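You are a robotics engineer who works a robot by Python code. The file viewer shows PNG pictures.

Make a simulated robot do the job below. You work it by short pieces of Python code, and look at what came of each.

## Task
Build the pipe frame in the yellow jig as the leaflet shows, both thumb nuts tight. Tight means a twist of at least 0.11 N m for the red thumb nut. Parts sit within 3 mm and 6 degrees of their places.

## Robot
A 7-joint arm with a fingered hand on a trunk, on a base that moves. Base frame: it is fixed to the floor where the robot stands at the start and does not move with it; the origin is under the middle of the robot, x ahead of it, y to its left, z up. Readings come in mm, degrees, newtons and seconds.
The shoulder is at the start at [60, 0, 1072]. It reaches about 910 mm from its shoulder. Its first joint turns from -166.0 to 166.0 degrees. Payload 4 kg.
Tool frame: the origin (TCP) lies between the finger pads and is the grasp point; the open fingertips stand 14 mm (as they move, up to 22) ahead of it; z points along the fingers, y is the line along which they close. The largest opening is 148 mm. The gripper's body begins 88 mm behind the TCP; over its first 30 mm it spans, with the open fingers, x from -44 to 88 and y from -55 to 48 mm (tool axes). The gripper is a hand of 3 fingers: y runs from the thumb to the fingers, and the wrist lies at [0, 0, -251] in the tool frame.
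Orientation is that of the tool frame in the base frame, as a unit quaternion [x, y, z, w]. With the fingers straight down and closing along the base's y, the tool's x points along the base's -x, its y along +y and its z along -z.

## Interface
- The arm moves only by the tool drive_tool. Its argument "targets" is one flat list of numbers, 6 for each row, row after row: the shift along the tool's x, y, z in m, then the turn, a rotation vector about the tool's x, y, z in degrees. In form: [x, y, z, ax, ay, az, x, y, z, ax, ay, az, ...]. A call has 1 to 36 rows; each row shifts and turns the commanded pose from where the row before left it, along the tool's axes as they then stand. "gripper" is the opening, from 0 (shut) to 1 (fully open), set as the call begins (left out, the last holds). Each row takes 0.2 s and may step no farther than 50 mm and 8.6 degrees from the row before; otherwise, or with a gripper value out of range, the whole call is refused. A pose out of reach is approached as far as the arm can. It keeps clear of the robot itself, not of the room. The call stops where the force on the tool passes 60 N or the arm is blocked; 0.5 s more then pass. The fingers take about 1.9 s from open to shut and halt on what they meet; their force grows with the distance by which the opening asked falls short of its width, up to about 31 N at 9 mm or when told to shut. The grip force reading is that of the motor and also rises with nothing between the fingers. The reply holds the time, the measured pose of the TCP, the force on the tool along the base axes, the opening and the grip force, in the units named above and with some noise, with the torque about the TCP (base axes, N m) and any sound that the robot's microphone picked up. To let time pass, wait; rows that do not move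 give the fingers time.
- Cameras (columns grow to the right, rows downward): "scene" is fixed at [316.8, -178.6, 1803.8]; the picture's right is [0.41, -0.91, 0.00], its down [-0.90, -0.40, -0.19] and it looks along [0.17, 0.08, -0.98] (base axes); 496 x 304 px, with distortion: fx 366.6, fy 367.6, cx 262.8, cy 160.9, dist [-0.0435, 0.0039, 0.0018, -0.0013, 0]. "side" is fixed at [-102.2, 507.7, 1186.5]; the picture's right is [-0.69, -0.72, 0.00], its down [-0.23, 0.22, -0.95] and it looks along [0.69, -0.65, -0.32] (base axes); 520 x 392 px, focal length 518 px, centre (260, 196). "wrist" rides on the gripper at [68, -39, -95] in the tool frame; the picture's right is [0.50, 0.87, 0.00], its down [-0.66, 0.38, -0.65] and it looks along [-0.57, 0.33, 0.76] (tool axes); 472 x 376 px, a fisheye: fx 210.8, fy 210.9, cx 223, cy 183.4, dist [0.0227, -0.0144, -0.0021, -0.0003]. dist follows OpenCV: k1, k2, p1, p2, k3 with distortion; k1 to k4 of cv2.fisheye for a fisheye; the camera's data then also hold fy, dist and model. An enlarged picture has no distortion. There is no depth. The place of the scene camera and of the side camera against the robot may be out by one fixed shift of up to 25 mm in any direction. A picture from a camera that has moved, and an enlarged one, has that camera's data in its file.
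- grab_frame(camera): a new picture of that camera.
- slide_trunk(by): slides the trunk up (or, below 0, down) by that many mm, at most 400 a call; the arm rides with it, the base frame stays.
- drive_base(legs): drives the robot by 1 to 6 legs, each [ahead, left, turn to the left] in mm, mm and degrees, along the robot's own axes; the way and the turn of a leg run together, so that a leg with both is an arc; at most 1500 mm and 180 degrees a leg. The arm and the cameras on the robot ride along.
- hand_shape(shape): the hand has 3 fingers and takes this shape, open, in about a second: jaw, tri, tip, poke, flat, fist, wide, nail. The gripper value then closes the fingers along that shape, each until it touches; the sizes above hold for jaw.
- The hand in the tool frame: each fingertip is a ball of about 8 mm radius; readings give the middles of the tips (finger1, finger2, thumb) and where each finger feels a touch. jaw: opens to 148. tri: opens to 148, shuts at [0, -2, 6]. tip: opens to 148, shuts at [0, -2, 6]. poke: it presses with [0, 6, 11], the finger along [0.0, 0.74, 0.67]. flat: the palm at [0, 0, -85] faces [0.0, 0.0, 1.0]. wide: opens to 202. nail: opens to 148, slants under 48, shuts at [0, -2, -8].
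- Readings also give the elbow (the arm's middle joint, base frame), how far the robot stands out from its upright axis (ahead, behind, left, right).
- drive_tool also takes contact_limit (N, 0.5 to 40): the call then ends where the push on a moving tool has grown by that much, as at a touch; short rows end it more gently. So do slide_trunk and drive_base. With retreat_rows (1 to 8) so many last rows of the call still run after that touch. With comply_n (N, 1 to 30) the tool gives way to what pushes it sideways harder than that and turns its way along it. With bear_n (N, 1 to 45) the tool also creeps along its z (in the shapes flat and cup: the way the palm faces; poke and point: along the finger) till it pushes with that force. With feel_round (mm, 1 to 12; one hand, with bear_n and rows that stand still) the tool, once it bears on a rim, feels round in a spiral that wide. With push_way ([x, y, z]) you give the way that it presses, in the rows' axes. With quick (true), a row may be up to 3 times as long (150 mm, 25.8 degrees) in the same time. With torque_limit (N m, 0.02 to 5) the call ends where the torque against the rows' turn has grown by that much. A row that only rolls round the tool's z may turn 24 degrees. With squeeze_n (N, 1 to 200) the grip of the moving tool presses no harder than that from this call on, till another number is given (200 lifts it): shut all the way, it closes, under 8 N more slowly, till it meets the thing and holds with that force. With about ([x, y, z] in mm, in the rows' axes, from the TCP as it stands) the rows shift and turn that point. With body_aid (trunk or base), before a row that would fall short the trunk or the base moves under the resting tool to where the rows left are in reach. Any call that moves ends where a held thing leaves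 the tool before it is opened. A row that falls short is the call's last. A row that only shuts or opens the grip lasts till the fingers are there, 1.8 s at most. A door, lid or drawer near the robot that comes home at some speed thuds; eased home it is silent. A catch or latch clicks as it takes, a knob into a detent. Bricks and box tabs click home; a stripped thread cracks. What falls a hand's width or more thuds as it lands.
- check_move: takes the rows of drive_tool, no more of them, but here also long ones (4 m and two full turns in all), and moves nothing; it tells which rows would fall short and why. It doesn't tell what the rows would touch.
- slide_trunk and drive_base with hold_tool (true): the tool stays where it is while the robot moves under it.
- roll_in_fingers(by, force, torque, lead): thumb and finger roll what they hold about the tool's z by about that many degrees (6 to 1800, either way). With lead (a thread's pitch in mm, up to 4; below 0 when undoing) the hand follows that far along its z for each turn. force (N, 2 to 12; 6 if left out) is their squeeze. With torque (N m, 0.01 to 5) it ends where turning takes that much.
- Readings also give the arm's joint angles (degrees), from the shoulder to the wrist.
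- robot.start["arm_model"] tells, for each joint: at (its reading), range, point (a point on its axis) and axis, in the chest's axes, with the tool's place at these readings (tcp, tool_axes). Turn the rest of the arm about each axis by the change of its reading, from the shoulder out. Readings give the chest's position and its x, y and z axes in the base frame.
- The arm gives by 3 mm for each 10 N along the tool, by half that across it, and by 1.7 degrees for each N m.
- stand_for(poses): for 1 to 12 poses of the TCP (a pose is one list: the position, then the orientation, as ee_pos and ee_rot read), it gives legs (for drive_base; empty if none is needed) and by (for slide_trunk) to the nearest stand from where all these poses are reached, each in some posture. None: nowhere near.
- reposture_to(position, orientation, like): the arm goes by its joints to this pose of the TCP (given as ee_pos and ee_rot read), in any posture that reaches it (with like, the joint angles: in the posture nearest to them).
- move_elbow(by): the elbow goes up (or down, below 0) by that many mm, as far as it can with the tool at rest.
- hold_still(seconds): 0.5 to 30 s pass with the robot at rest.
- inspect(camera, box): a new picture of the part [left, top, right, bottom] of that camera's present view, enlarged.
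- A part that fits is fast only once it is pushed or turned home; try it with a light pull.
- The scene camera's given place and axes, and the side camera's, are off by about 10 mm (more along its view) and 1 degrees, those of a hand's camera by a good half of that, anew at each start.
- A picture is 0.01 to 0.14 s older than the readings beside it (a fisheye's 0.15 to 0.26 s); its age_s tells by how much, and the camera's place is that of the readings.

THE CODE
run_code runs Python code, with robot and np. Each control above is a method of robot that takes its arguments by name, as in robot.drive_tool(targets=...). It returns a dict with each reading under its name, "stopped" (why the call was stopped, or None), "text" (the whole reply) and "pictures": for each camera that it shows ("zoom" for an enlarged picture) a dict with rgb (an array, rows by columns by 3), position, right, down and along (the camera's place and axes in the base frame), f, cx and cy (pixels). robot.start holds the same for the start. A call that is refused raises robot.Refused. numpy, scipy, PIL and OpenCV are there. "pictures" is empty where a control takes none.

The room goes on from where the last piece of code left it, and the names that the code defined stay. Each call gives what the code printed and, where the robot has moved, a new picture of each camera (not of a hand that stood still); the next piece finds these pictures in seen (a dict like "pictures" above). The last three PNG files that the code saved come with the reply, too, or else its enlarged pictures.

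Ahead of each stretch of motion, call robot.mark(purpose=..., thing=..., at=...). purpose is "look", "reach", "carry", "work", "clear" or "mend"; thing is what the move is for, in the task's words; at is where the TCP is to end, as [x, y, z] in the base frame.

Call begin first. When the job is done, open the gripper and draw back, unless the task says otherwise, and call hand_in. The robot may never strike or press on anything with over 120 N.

Request:
begin()

```text
The code runs in /workdir/runs/start0.
t: 0.0
ee_pos: [181.7, -271.6, 1112.8]
ee_rot: [0.0, 1.0, 0.001, 0.0]
force: [0.3, 0.0, -0.6]
ft_torque: [0.01, 0.0, 0.0]
width: 148.1
grasp_force: 0.0
shape: jaw
fingertips: [[70.9, 40.8, 5.5], [-70.9, 40.9, 6.3], [0.3, -82.4, 5.9]]
joint angles: [-0.3, -20.1, -51.9, 114.8, -16.0, 78.4, -136.5]
elbow: [-32.0, -31.0, 1395.7]
trunk travel left (down, up): [-507.0, 83.0]
robot x, y, heading: [-3.5, 0.8, 0.1]
stands out: [264.0, 350.0, 310.0, 362.0]
chest position: [-0.2, -1.3, 1071.1]
chest axes: [[1.0, 0.0, 0.0001], [0.0, 1.0, 0.0], [-0.0001, 0.0, 1.0]]
at 0 s; pictures: scene, wrist, side
```

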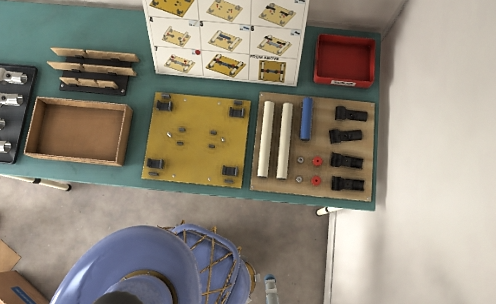

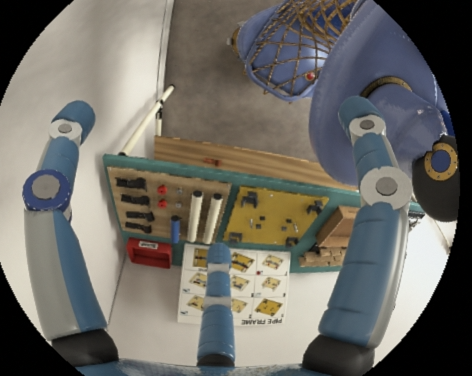

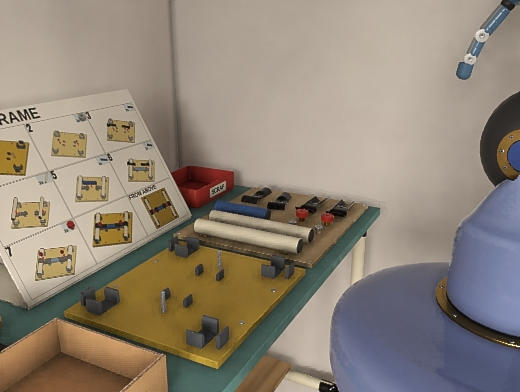

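```python
from PIL import Image
import json
print(robot.start.keys())
print({k:v for k,v in robot.start.items() if k not in('pictures',)})
for c,p in robot.start['pictures'].items():
    print(c,{k:(v if k!='rgb' else v.shape) for k,v in p.items()})
def insp(cam,box,name):
    r=robot.inspect(camera=cam,box=box)
    p=r['pictures']['zoom']
    Image.fromarray(p['rgb']).save(name+'.png')
    print(name,{k:(v if k!='rgb' else v.shape) for k,v in p.items()})
    return p
z1=insp('side',[0,80,200,310],'a')
z2=insp('scene',[140,0,320,95],'b')
z3=insp('scene',[130,80,390,210],'c')
```

```text
dict_keys(['stopped', 'text', 't', 'ee_pos', 'ee_rot', 'force', 'ft_torque', 'width', 'grasp_force', 'shape', 'fingertips', 'joint angles', 'elbow', 'trunk travel left (down, up)', 'robot x, y, heading', 'stands out', 'chest position', 'chest axes', 'pictures', 'arm_model'])
{'stopped': None, 'text': 't: 0.0\nee_pos: [181.7, -271.6, 1112.8]\nee_rot: [0.0, 1.0, 0.001, 0.0]\nforce: [0.3, 0.0, -0.6]\nft_torque: [0.01, 0.0, 0.0]\nwidth: 148.1\ngrasp_force: 0.0\nshape: jaw\nfingertips: [[70.9, 40.8, 5.5], [-70.9, 40.9, 6.3], [0.3, -82.4, 5.9]]\njoint angles: [-0.3, -20.1, -51.9, 114.8, -16.0, 78.4, -136.5]\nelbow: [-32.0, -31.0, 1395.7]\ntrunk travel left (down, up): [-507.0, 83.0]\nrobot x, y, heading: [-3.5, 0.8, 0.1]\nstands out: [264.0, 350.0, 310.0, 362.0]\nchest position: [-0.2, -1.3, 1071.1]\nchest axes: [[1.0, 0.0, 0.0001], [0.0, 1.0, 0.0], [-0.0001, 0.0, 1.0]]', 't': 0.0, 'ee_pos': [181.7, -271.6, 1112.8], 'ee_rot': [0.0, 1.0, 0.001, 0.0], 'force': [0.3, 0.0, -0.6], 'ft_torque': [0.01, 0.0, 0.0], 'width': 148.1, 'grasp_force': 0.0, 'shape': 'jaw', 'fingertips': [[70.9, 40.8, 5.5], [-70.9, 40.9, 6.3], [0.3, -82.4, 5.9]], 'joint angles': [-0.3, -20.1, -51.9, 114.8, -16.0, 78.4, -136.5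], 'elbow': [-32.0, -31.0, 1395.7], 'trunk travel left (down, up)': [-507.0, 83.0], 'robot x, y, heading': [-3.5, 0.8, 0.1], 'stands out': [264.0, 350.0, 310.0, 362.0], 'chest position': [-0.2, -1.3, 1071.1], 'chest axes': [[1.0, 0.0, 0.0001], [0.0, 1.0, 0.0], [-0.0001, 0.0, 1.0]], 'arm_model': {'at': [-0.34, -20.08, -51.91, 114.79, -16.01, 78.38, -136.49], 'range': [[-164.0, 164.0], [-84.0, 118.0], [-147.0, 147.0], [2.0, 147.0], [-164.0, 164.0], [-115.0, 115.0], [-172.0, 172.0]], 'point': [[60.1, 0.0, -161.7], [60.1, 0.0, 0.2], [25.4, -0.2, 95.0], [-34.1, -29.3, 324.1], [33.2, -114.9, 337.6], [181.5, -271.2, 293.3], [181.4, -271.1, 223.3]], 'axis': [[-0.0001, 0.0, -1.0], [-0.0059, 1.0, 0.0], [-0.3432, -0.002, 0.9393], [0.7355, 0.6213, 0.2701], [0.6742, -0.7105, -0.2016], [0.7254, 0.6883, 0.0], [-0.0002, 0.0001, -1.0]], 'slides': [False, False, False, False, False, False, False], 'tcp': [181.4, -271.1, 42.6], 'tool_axes': [[-1.0, 0.0002, 0.0002], [0.0002, 1.0, 0.0001], [-0.0002, 0.0001, -1.0]]}}
scene {'position': array([ 316.8, -178.6, 1803.8]), 'right': array([ 0.4078, -0.9131,  0.    ]), 'down': array([-0.8965, -0.4004, -0.1896]), 'along': array([ 0.1732,  0.0773, -0.9819]), 'f': 366.6, 'cx': 262.8, 'cy': 160.9, 'fy': 367.6, 'dist': array([-0.0435,  0.0039,  0.0018, -0.0013,  0.    ]), 'model': 'radial', 'age_s': 0.051, 'rgb': (304, 496, 3)}
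wrist {'position': array([ 113.8, -310.2, 1207.6]), 'right': array([-0.5012,  0.8653,  0.0018]), 'down': array([0.6557, 0.3785, 0.6533]), 'along': array([ 0.5645,  0.3287, -0.7572]), 'f': 210.8, 'cx': 223.0, 'cy': 183.4, 'fy': 210.9, 'dist': array([ 0.0227, -0.0144, -0.0021, -0.0003]), 'model': 'fisheye', 'age_s': 0.238, 'rgb': (376, 472, 3)}
side {'position': array([-102.2,  507.7, 1186.5]), 'right': array([-0.6906, -0.7232,  0.    ]), 'down': array([-0.2307,  0.2203, -0.9478]), 'along': array([ 0.6854, -0.6545, -0.319 ]), 'f': 518.4, 'cx': 260.0, 'cy': 196.0, 'age_s': 0.053, 'rgb': (392, 520, 3)}
a {'position': array([-102.2,  507.7, 1186.5]), 'right': array([-0.6906, -0.7232,  0.    ]), 'down': array([-0.2307,  0.2203, -0.9478]), 'along': array([ 0.6854, -0.6545, -0.319 ]), 'f': 883.5, 'cx': 443.1, 'cy': 197.7, 'age_s': 0.053, 'rgb': (392, 520, 3)}
b {'position': array([ 316.8, -178.6, 1803.8]), 'right': array([ 0.4078, -0.9131,  0.    ]), 'down': array([-0.8965, -0.4004, -0.1896]), 'along': array([ 0.1732,  0.0773, -0.9819]), 'f': 997.1, 'cx': 338.2, 'cy': 454.5, 'age_s': 0.051, 'rgb': (305, 496, 3)}
c {'position': array([ 316.8, -178.6, 1803.8]), 'right': array([ 0.4078, -0.9131,  0.    ]), 'down': array([-0.8965, -0.4004, -0.1896]), 'along': array([ 0.1732,  0.0773, -0.9819]), 'f': 693.8, 'cx': 252.9, 'cy': 183.1, 'age_s': 0.051, 'rgb': (305, 496, 3)}
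at 0 s; pictures: a.png, b.png, c.png
```

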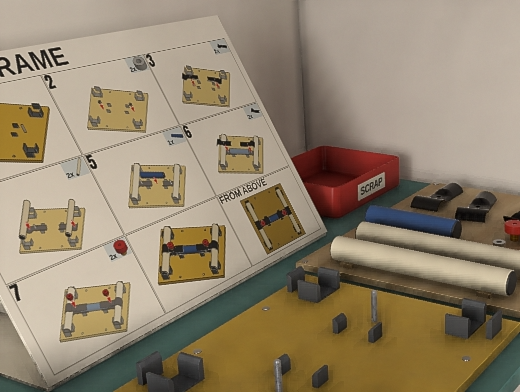

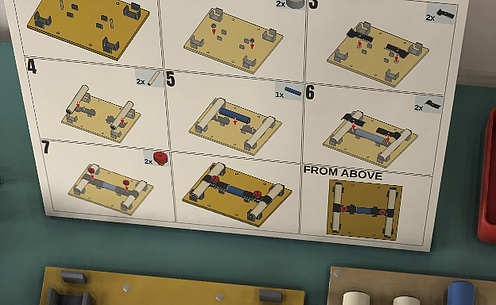

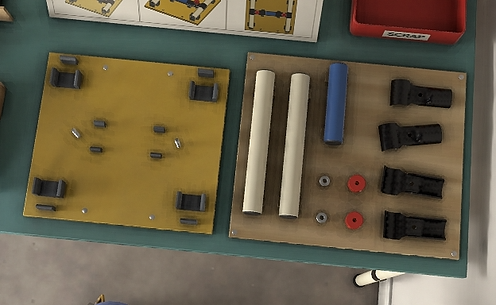

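```python
def insp(cam,box,name,s=2):
    r=robot.inspect(camera=cam,box=box)
    p=r['pictures']['zoom']
    im=Image.fromarray(p['rgb'])
    if s!=1: im=im.resize((im.width*s,im.height*s),Image.BICUBIC)
    im.save(name+'.png')
    return p
z1=insp('side',[30,105,117,170],'a')
z2=insp('side',[85,95,172,160],'b')
z3=insp('side',[-10+10,170,87,235],'c')
```

```text
at 0 s; pictures: a.png, b.png, c.png
```

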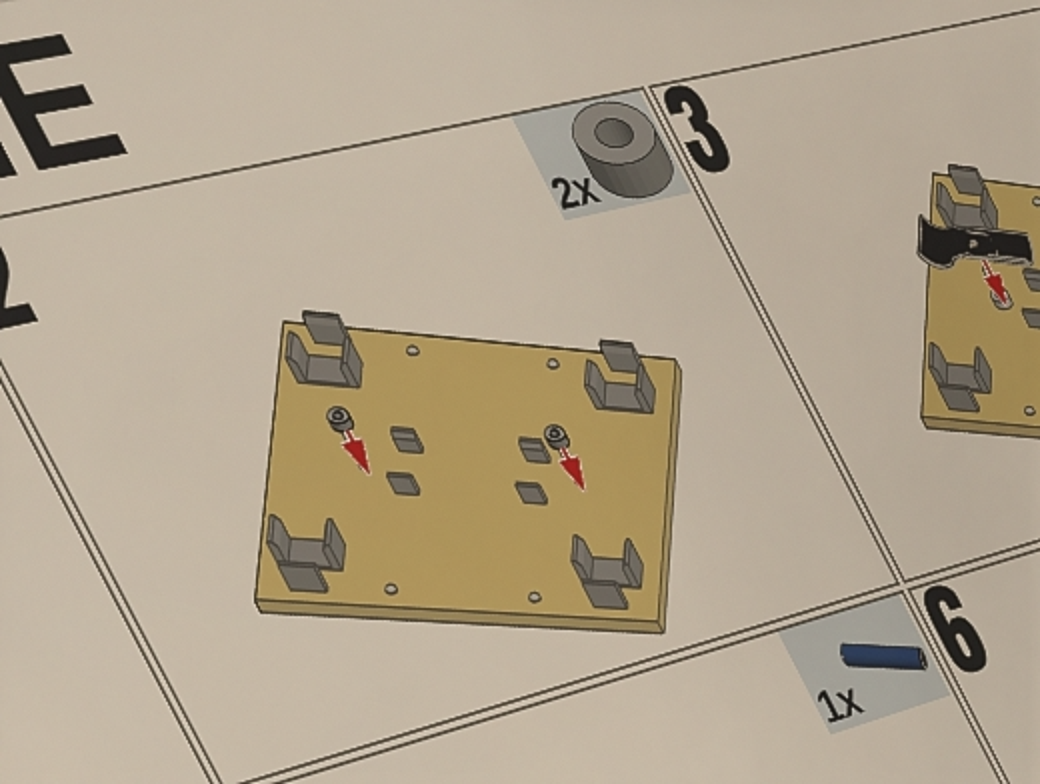

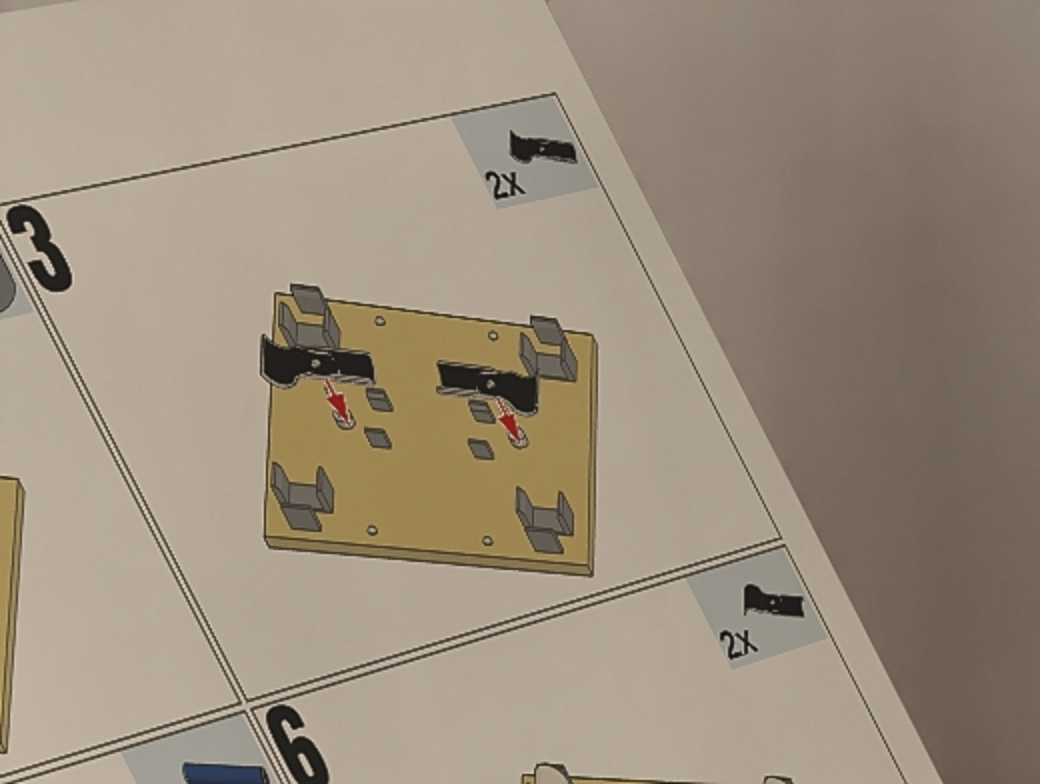

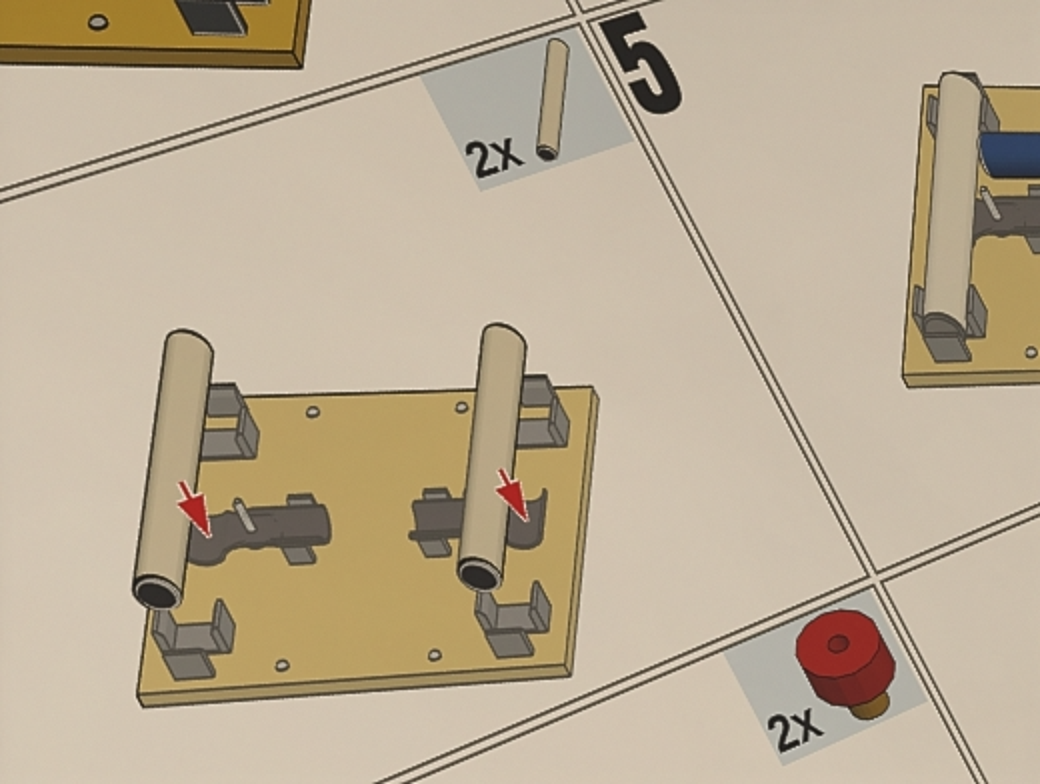

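```python
z1=insp('side',[55,155,142,220],'a')
z2=insp('side',[105,140,192,205],'b')
z3=insp('side',[10,220,97,285],'c')
```

```text
at 0 s; pictures: a.png, b.png, c.png
```

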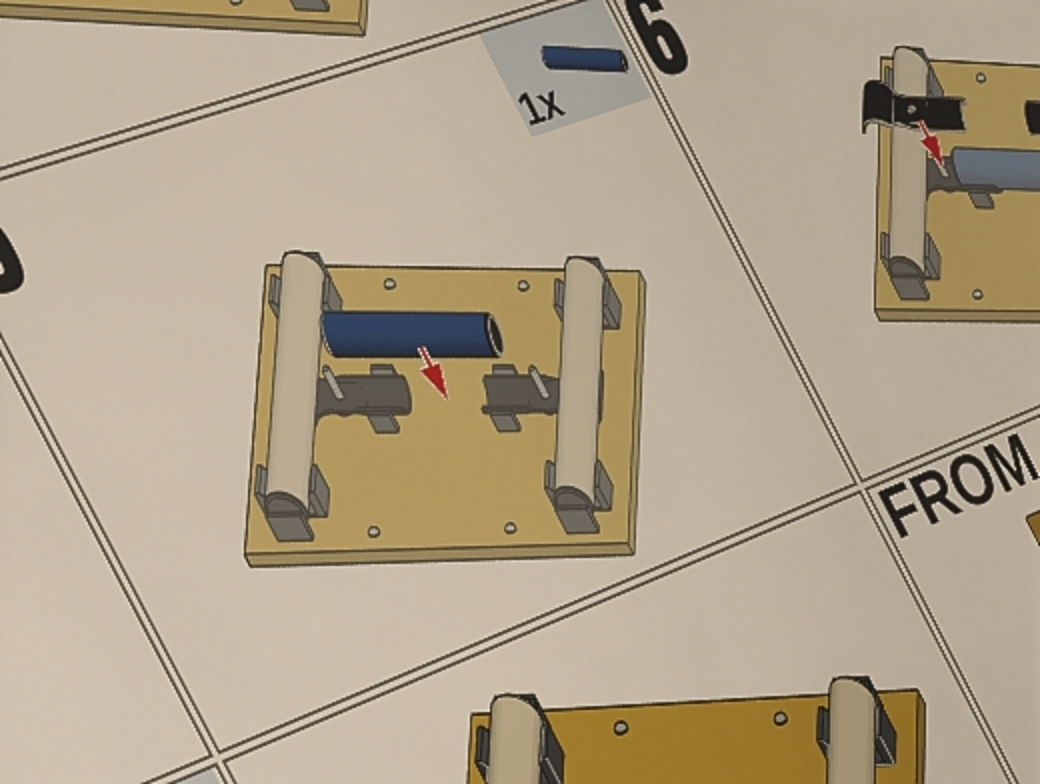

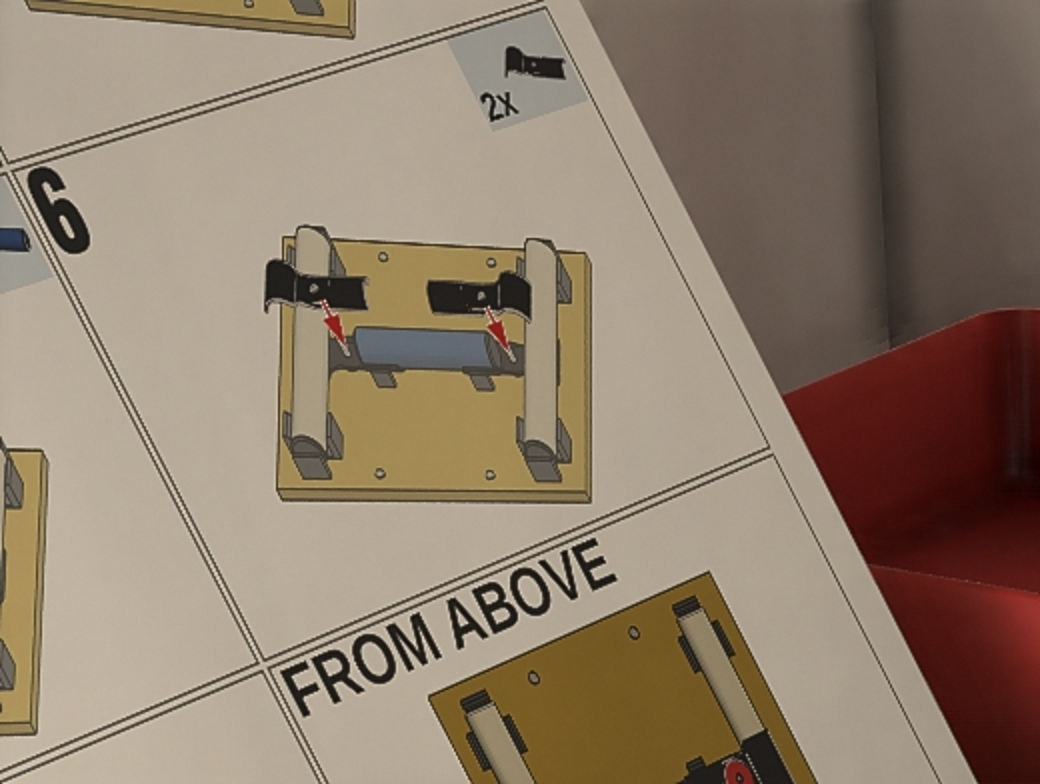

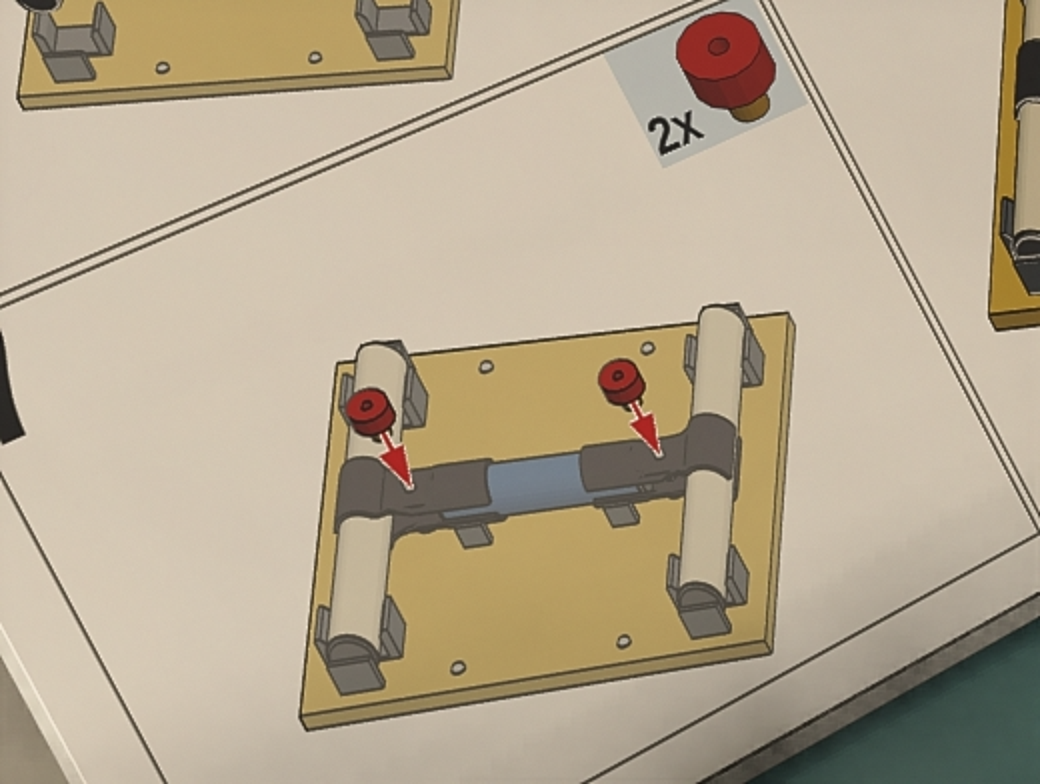

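```python
z1=insp('side',[75,195,162,260],'a')
z2=insp('scene',[235,45,318,96],'b')
z3=insp('scene',[190,45,273,96],'c')
```

```text
at 0 s; pictures: a.png, b.png, c.png
```

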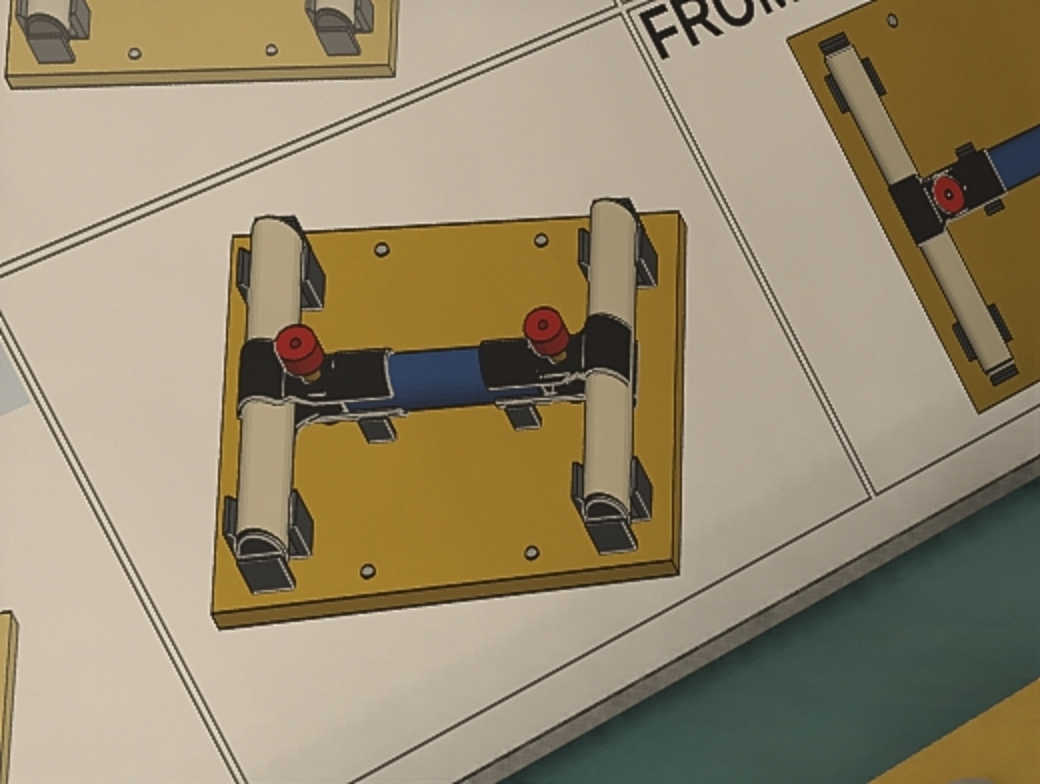

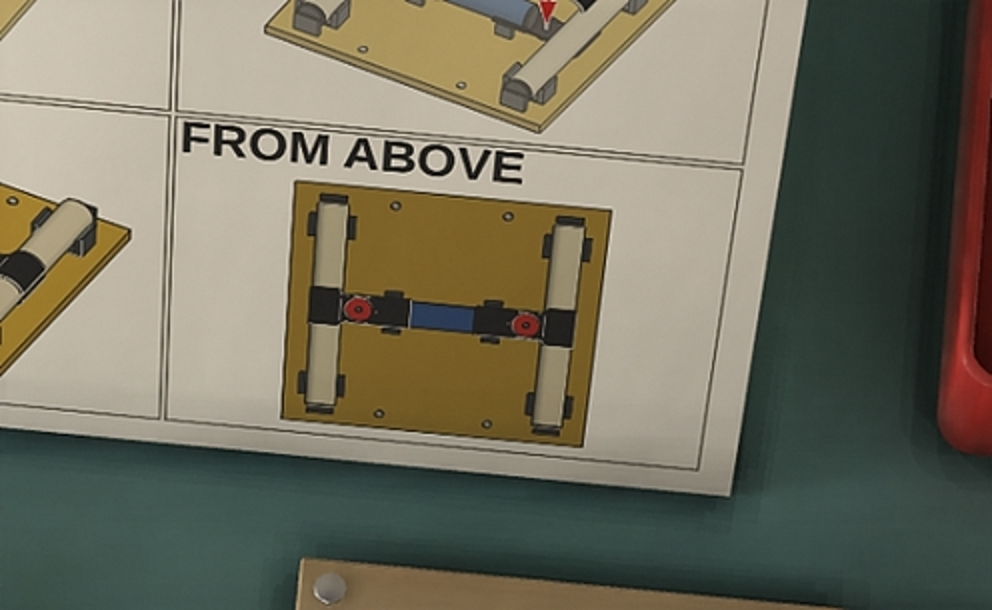

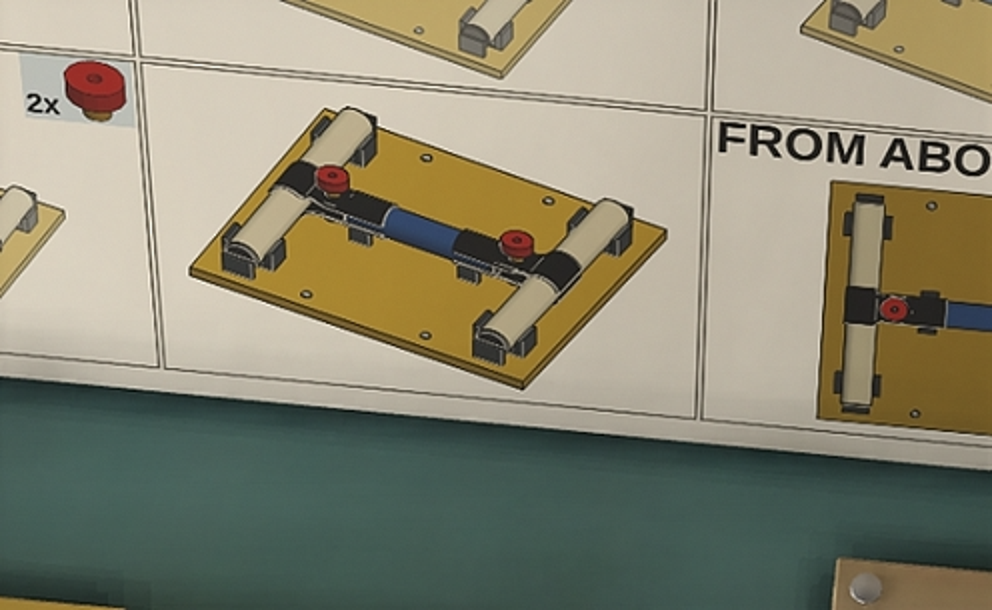

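```python
z1=insp('scene',[140,0,223,51],'a')
z2=insp('scene',[300,95,383,146],'b')
z3=insp('scene',[290,146,373,197],'c')
```

```text
at 0 s; pictures: a.png, b.png, c.png
```

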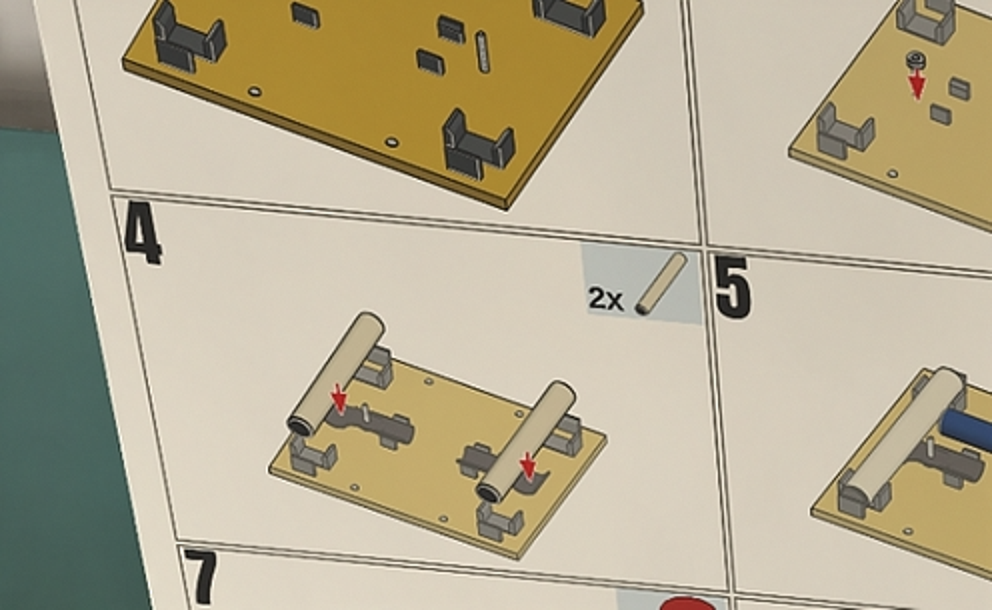

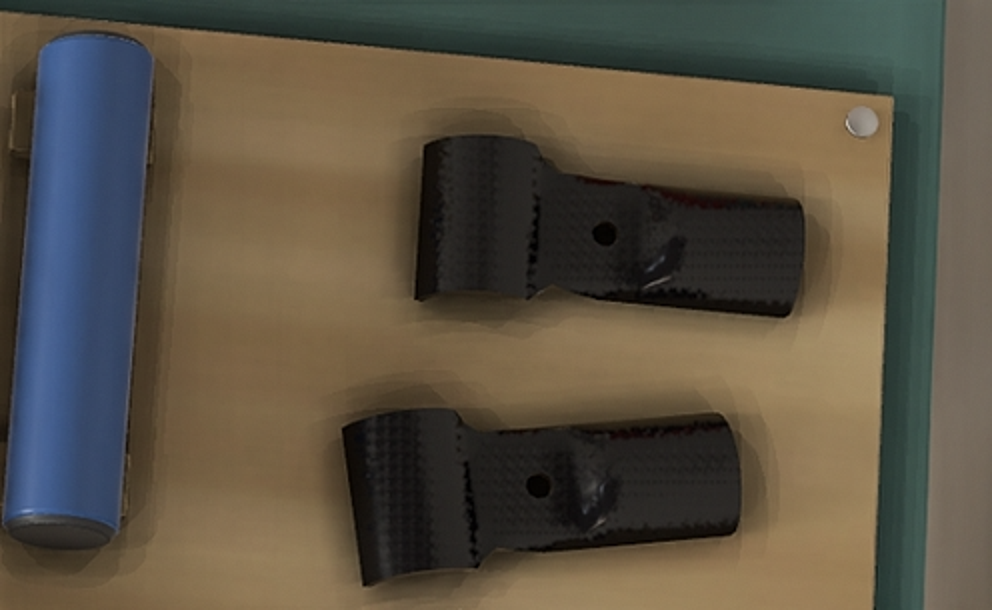

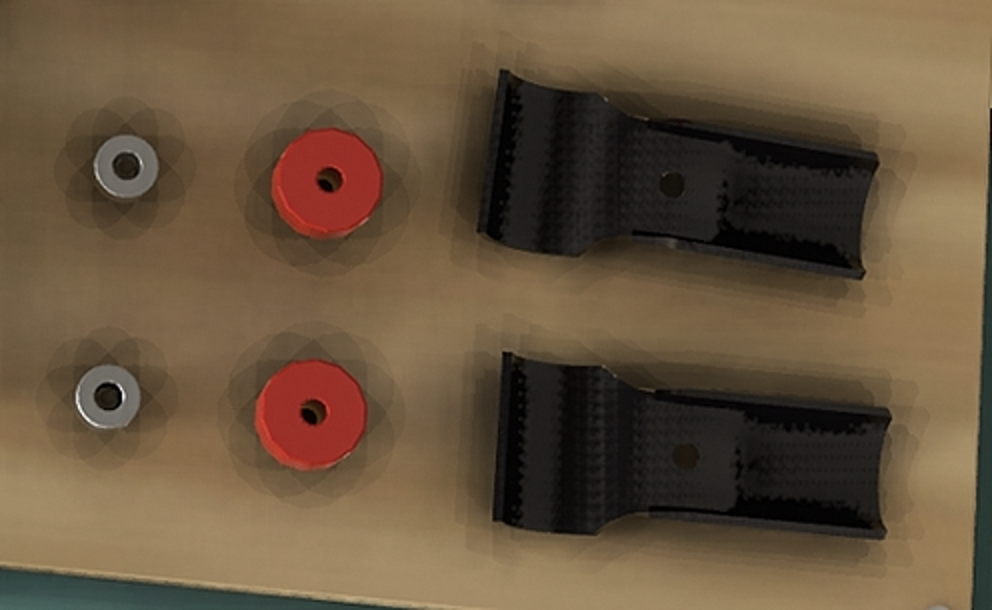

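```python
z1=insp('side',[280,180,367,245],'a')
z2=insp('side',[150,245,237,320],'b')
z3=insp('side',[225,180,312,245],'c')
```

```text
at 0 s; pictures: a.png, b.png, c.png
```

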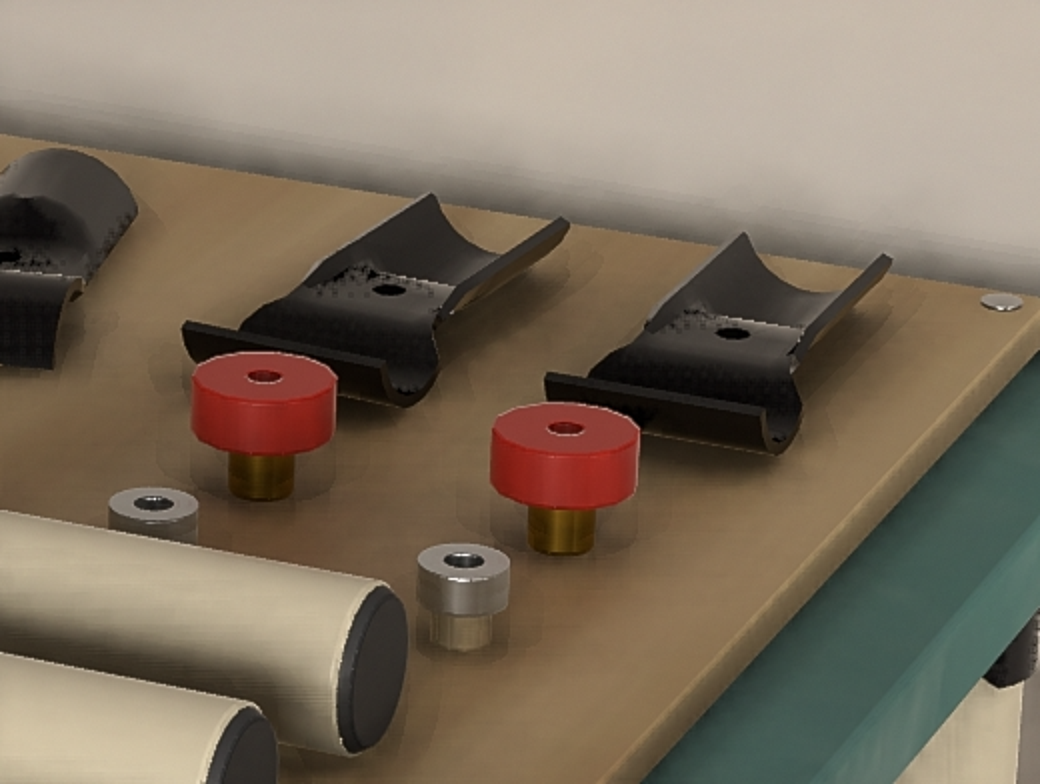

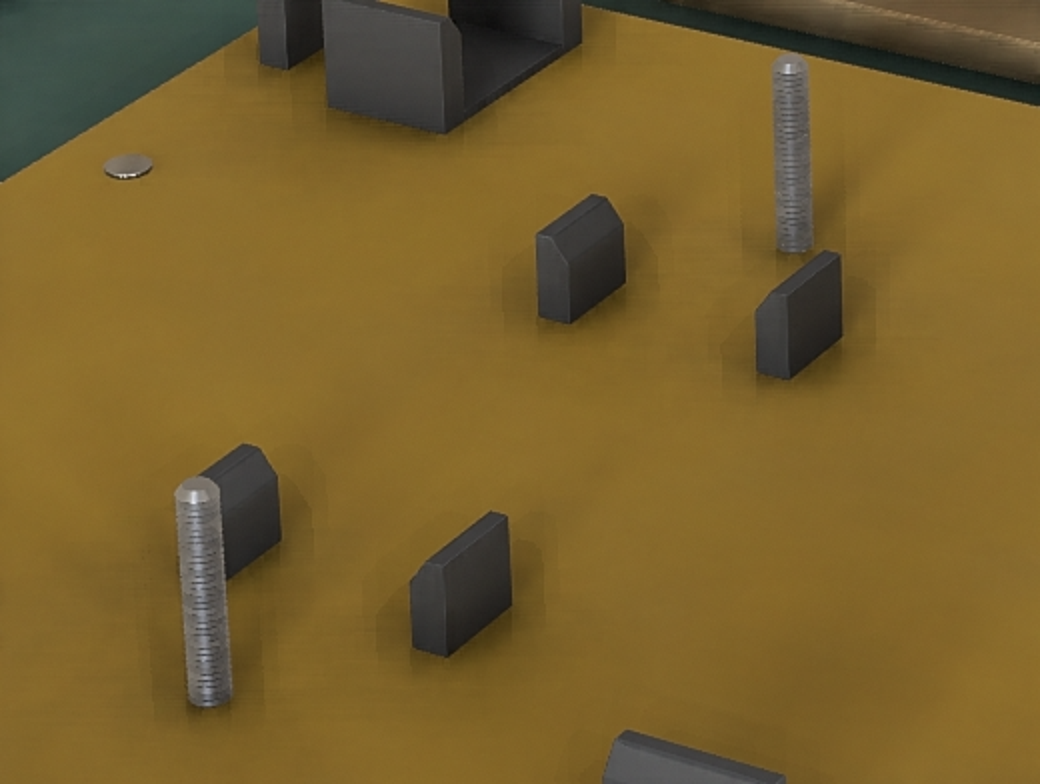

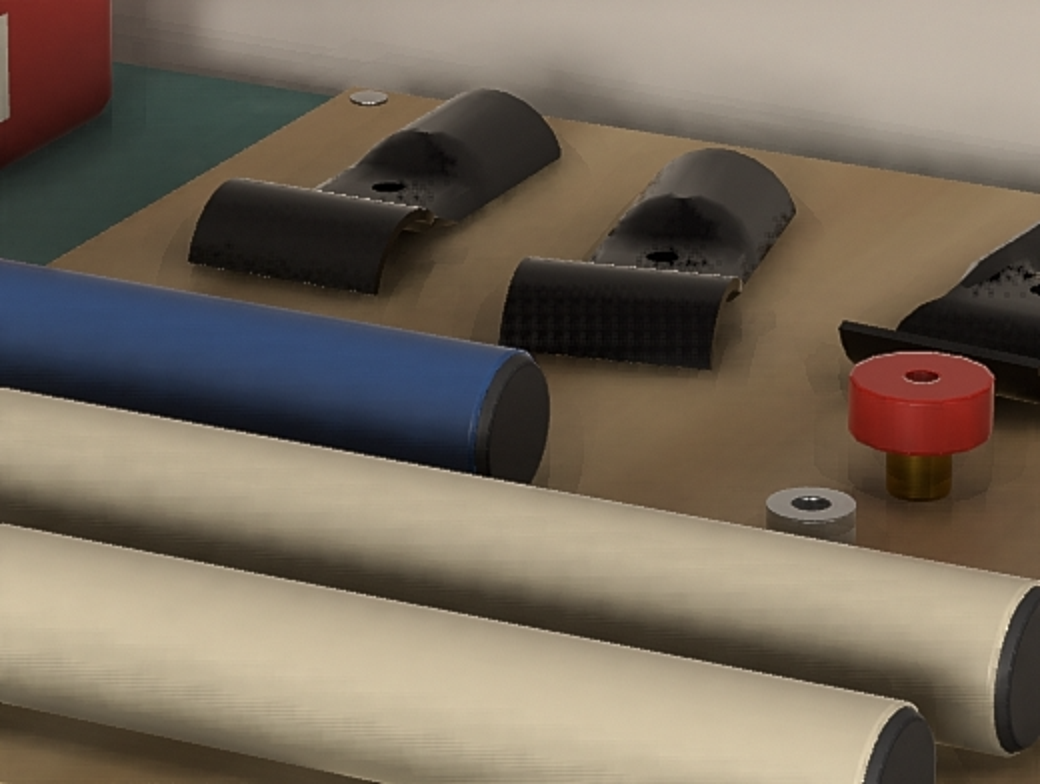

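```python
z1=insp('scene',[155,110,238,161],'a')
z2=insp('wrist',[170,240,300,340],'b')
z3=insp('side',[305,218,335,240],'c')
print({k:(v if k!='rgb' else v.shape) for k,v in z2.items()})
print({k:(v if k!='rgb' else v.shape) for k,v in z3.items()})
```

```text
{'position': array([ 113.8, -310.2, 1207.6]), 'right': array([-0.5012,  0.8653,  0.0018]), 'down': array([0.6557, 0.3785, 0.6533]), 'along': array([ 0.5645,  0.3287, -0.7572]), 'f': 597.5, 'cx': 188.7, 'cy': -134.2, 'age_s': 0.238, 'rgb': (472, 472, 3)}
{'position': array([-102.2,  507.7, 1186.5]), 'right': array([-0.6906, -0.7232,  0.    ]), 'down': array([-0.2307,  0.2203, -0.9478]), 'along': array([ 0.6854, -0.6545, -0.319 ]), 'f': 8294.4, 'cx': -700.0, 'cy': -332.0, 'age_s': 0.053, 'rgb': (392, 520, 3)}
at 0 s; pictures: a.png, b.png, c.png
```

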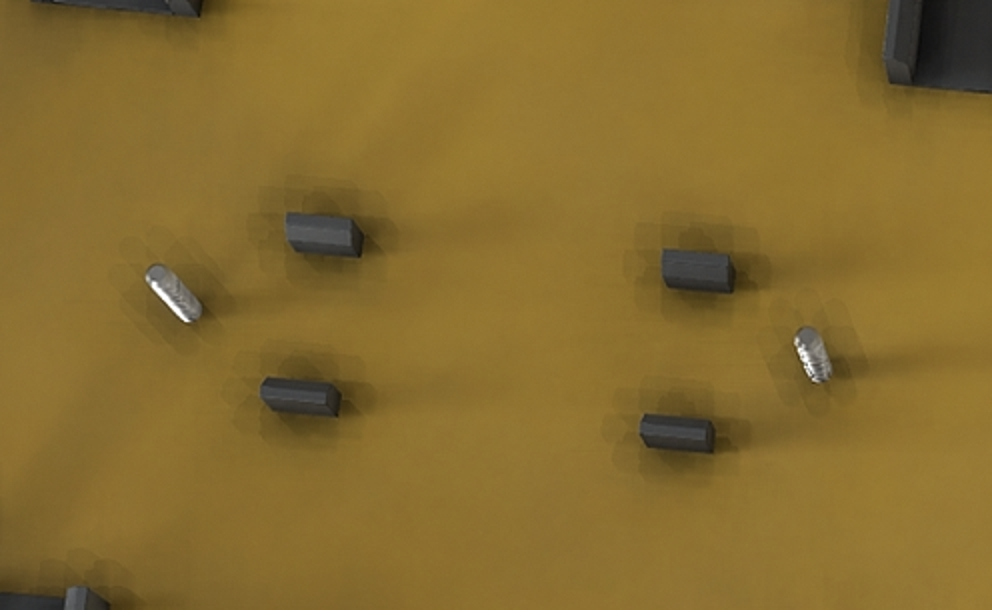

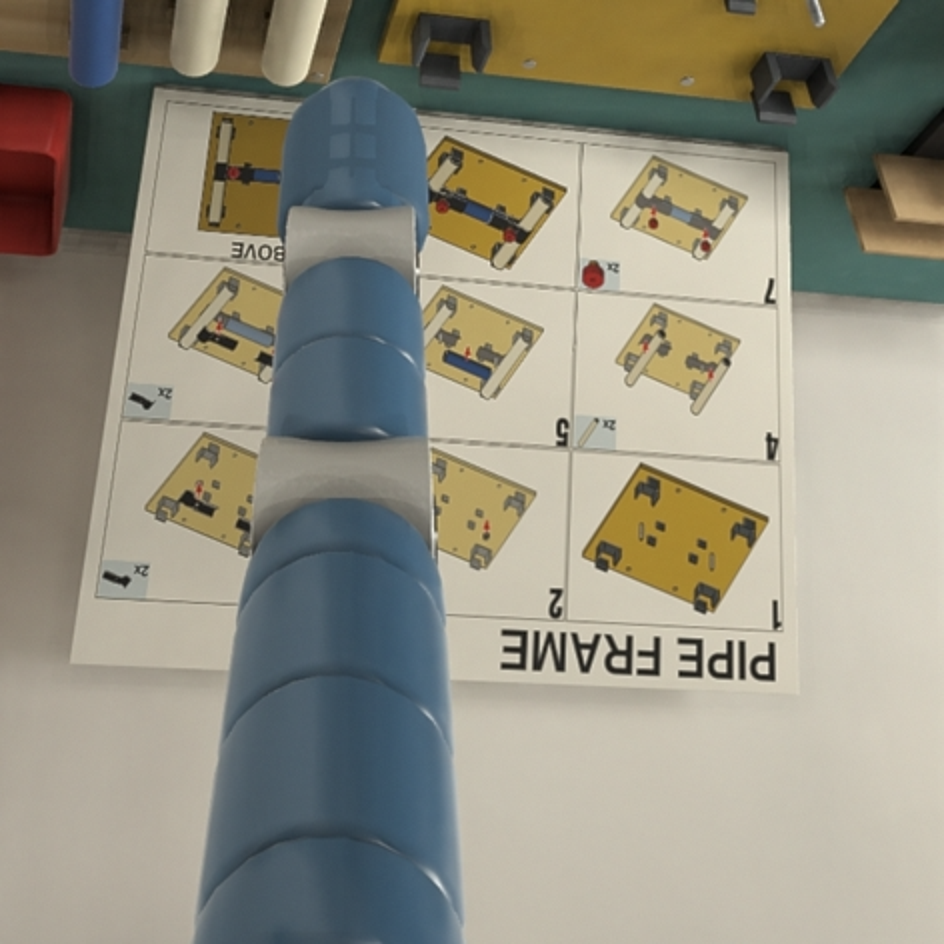

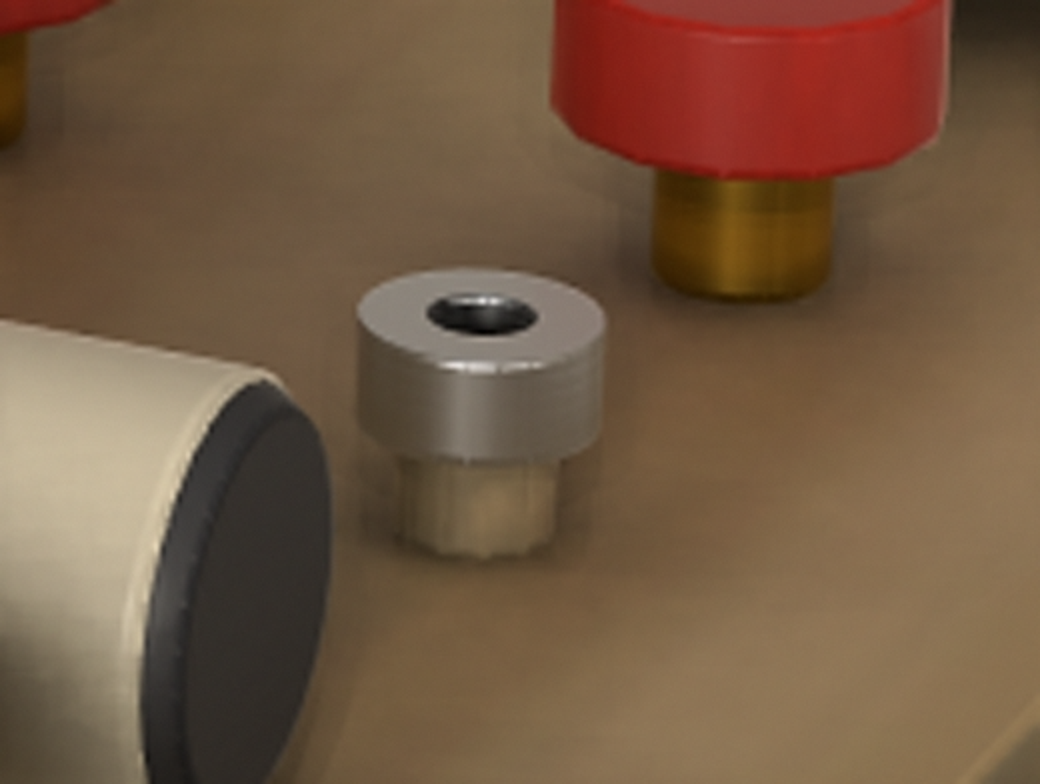

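```python
import cv2, pickle
from scipy.spatial.transform import Rotation as Rot
from scipy.optimize import least_squares
np.set_printoptions(precision=2,suppress=True,linewidth=150)
def camR(p): return np.array([p['right'],p['down'],p['along']])
def ray_cam(p,u,v):
    m=p.get('model')
    fy=p.get('fy',p['f'])
    K=np.array([[p['f'],0,p['cx']],[0,fy,p['cy']],[0,0,1.]])
    if m=='fisheye':
        x=cv2.fisheye.undistortPoints(np.array([[[u,v]]],float),K,np.array(p['dist'],float))[0,0]
    elif m=='radial':
        x=cv2.undistortPoints(np.array([[[u,v]]],float),K,np.array(p['dist'],float))[0,0]
    else: x=np.array([(u-p['cx'])/p['f'],(v-p['cy'])/fy])
    d=np.array([x[0],x[1],1.]); return d/np.linalg.norm(d)
def ray(p,u,v): return np.array(p['position'],float), camR(p).T@ray_cam(p,u,v)
def tri(rays):
    A=np.zeros((3,3));b=np.zeros(3)
    for o,d in rays:
        d=d/np.linalg.norm(d);M=np.eye(3)-np.outer(d,d);A+=M;b+=M@o
    X=np.linalg.solve(A,b)
    return X,[np.linalg.norm(np.cross(X-o,d/np.linalg.norm(d))) for o,d in rays]
def onz(r,z):
    o,d=r; return o+d*(z-o[2])/d[2]
def proj_raw(p,X):
    c=camR(p)@(np.array(X,float)-p['position'])
    m=p.get('model'); fy=p.get('fy',p['f'])
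    K=np.array([[p['f'],0,p['cx']],[0,fy,p['cy']],[0,0,1.]])
    if m=='fisheye':
        r=np.hypot(c[0],c[1]); th=np.arctan2(r,c[2]); k=p['dist']
        td=th*(1+k[0]*th**2+k[1]*th**4+k[2]*th**6+k[3]*th**8)
        return np.array([p['cx']+p['f']*td*c[0]/r,p['cy']+fy*td*c[1]/r])
    if m=='radial':
        return cv2.projectPoints(c.reshape(1,1,3),np.zeros(3),np.zeros(3),K,np.array(p['dist'],float))[0].ravel()
    return np.array([p['cx']+p['f']*c[0]/c[2],p['cy']+fy*c[1]/c[2]])
S0=robot.start['pictures']
for n,a,b in [('stud L top',(167.5,132.7),(163.5,290.5)),('stud R top',(222.3,138.2),(219.8,251.5))]:
    print(n,tri([ray(S0['scene'],*a),ray(S0['side'],*b)]))
z1=insp('scene',[135,85,262,195],'a')
z2=insp('side',[60,230,310,375],'b')
z3=insp('scene',[245,85,385,205],'c')
```

```text
stud L top (array([451.42, 166.07, 835.45]), [np.float64(2.2358584584951937), np.float64(2.2358584584952497)])
stud R top (array([499.97,  24.03, 832.54]), [np.float64(0.7825314478219543), np.float64(0.7825314478218814)])
at 0 s; pictures: a.png, b.png, c.png
```

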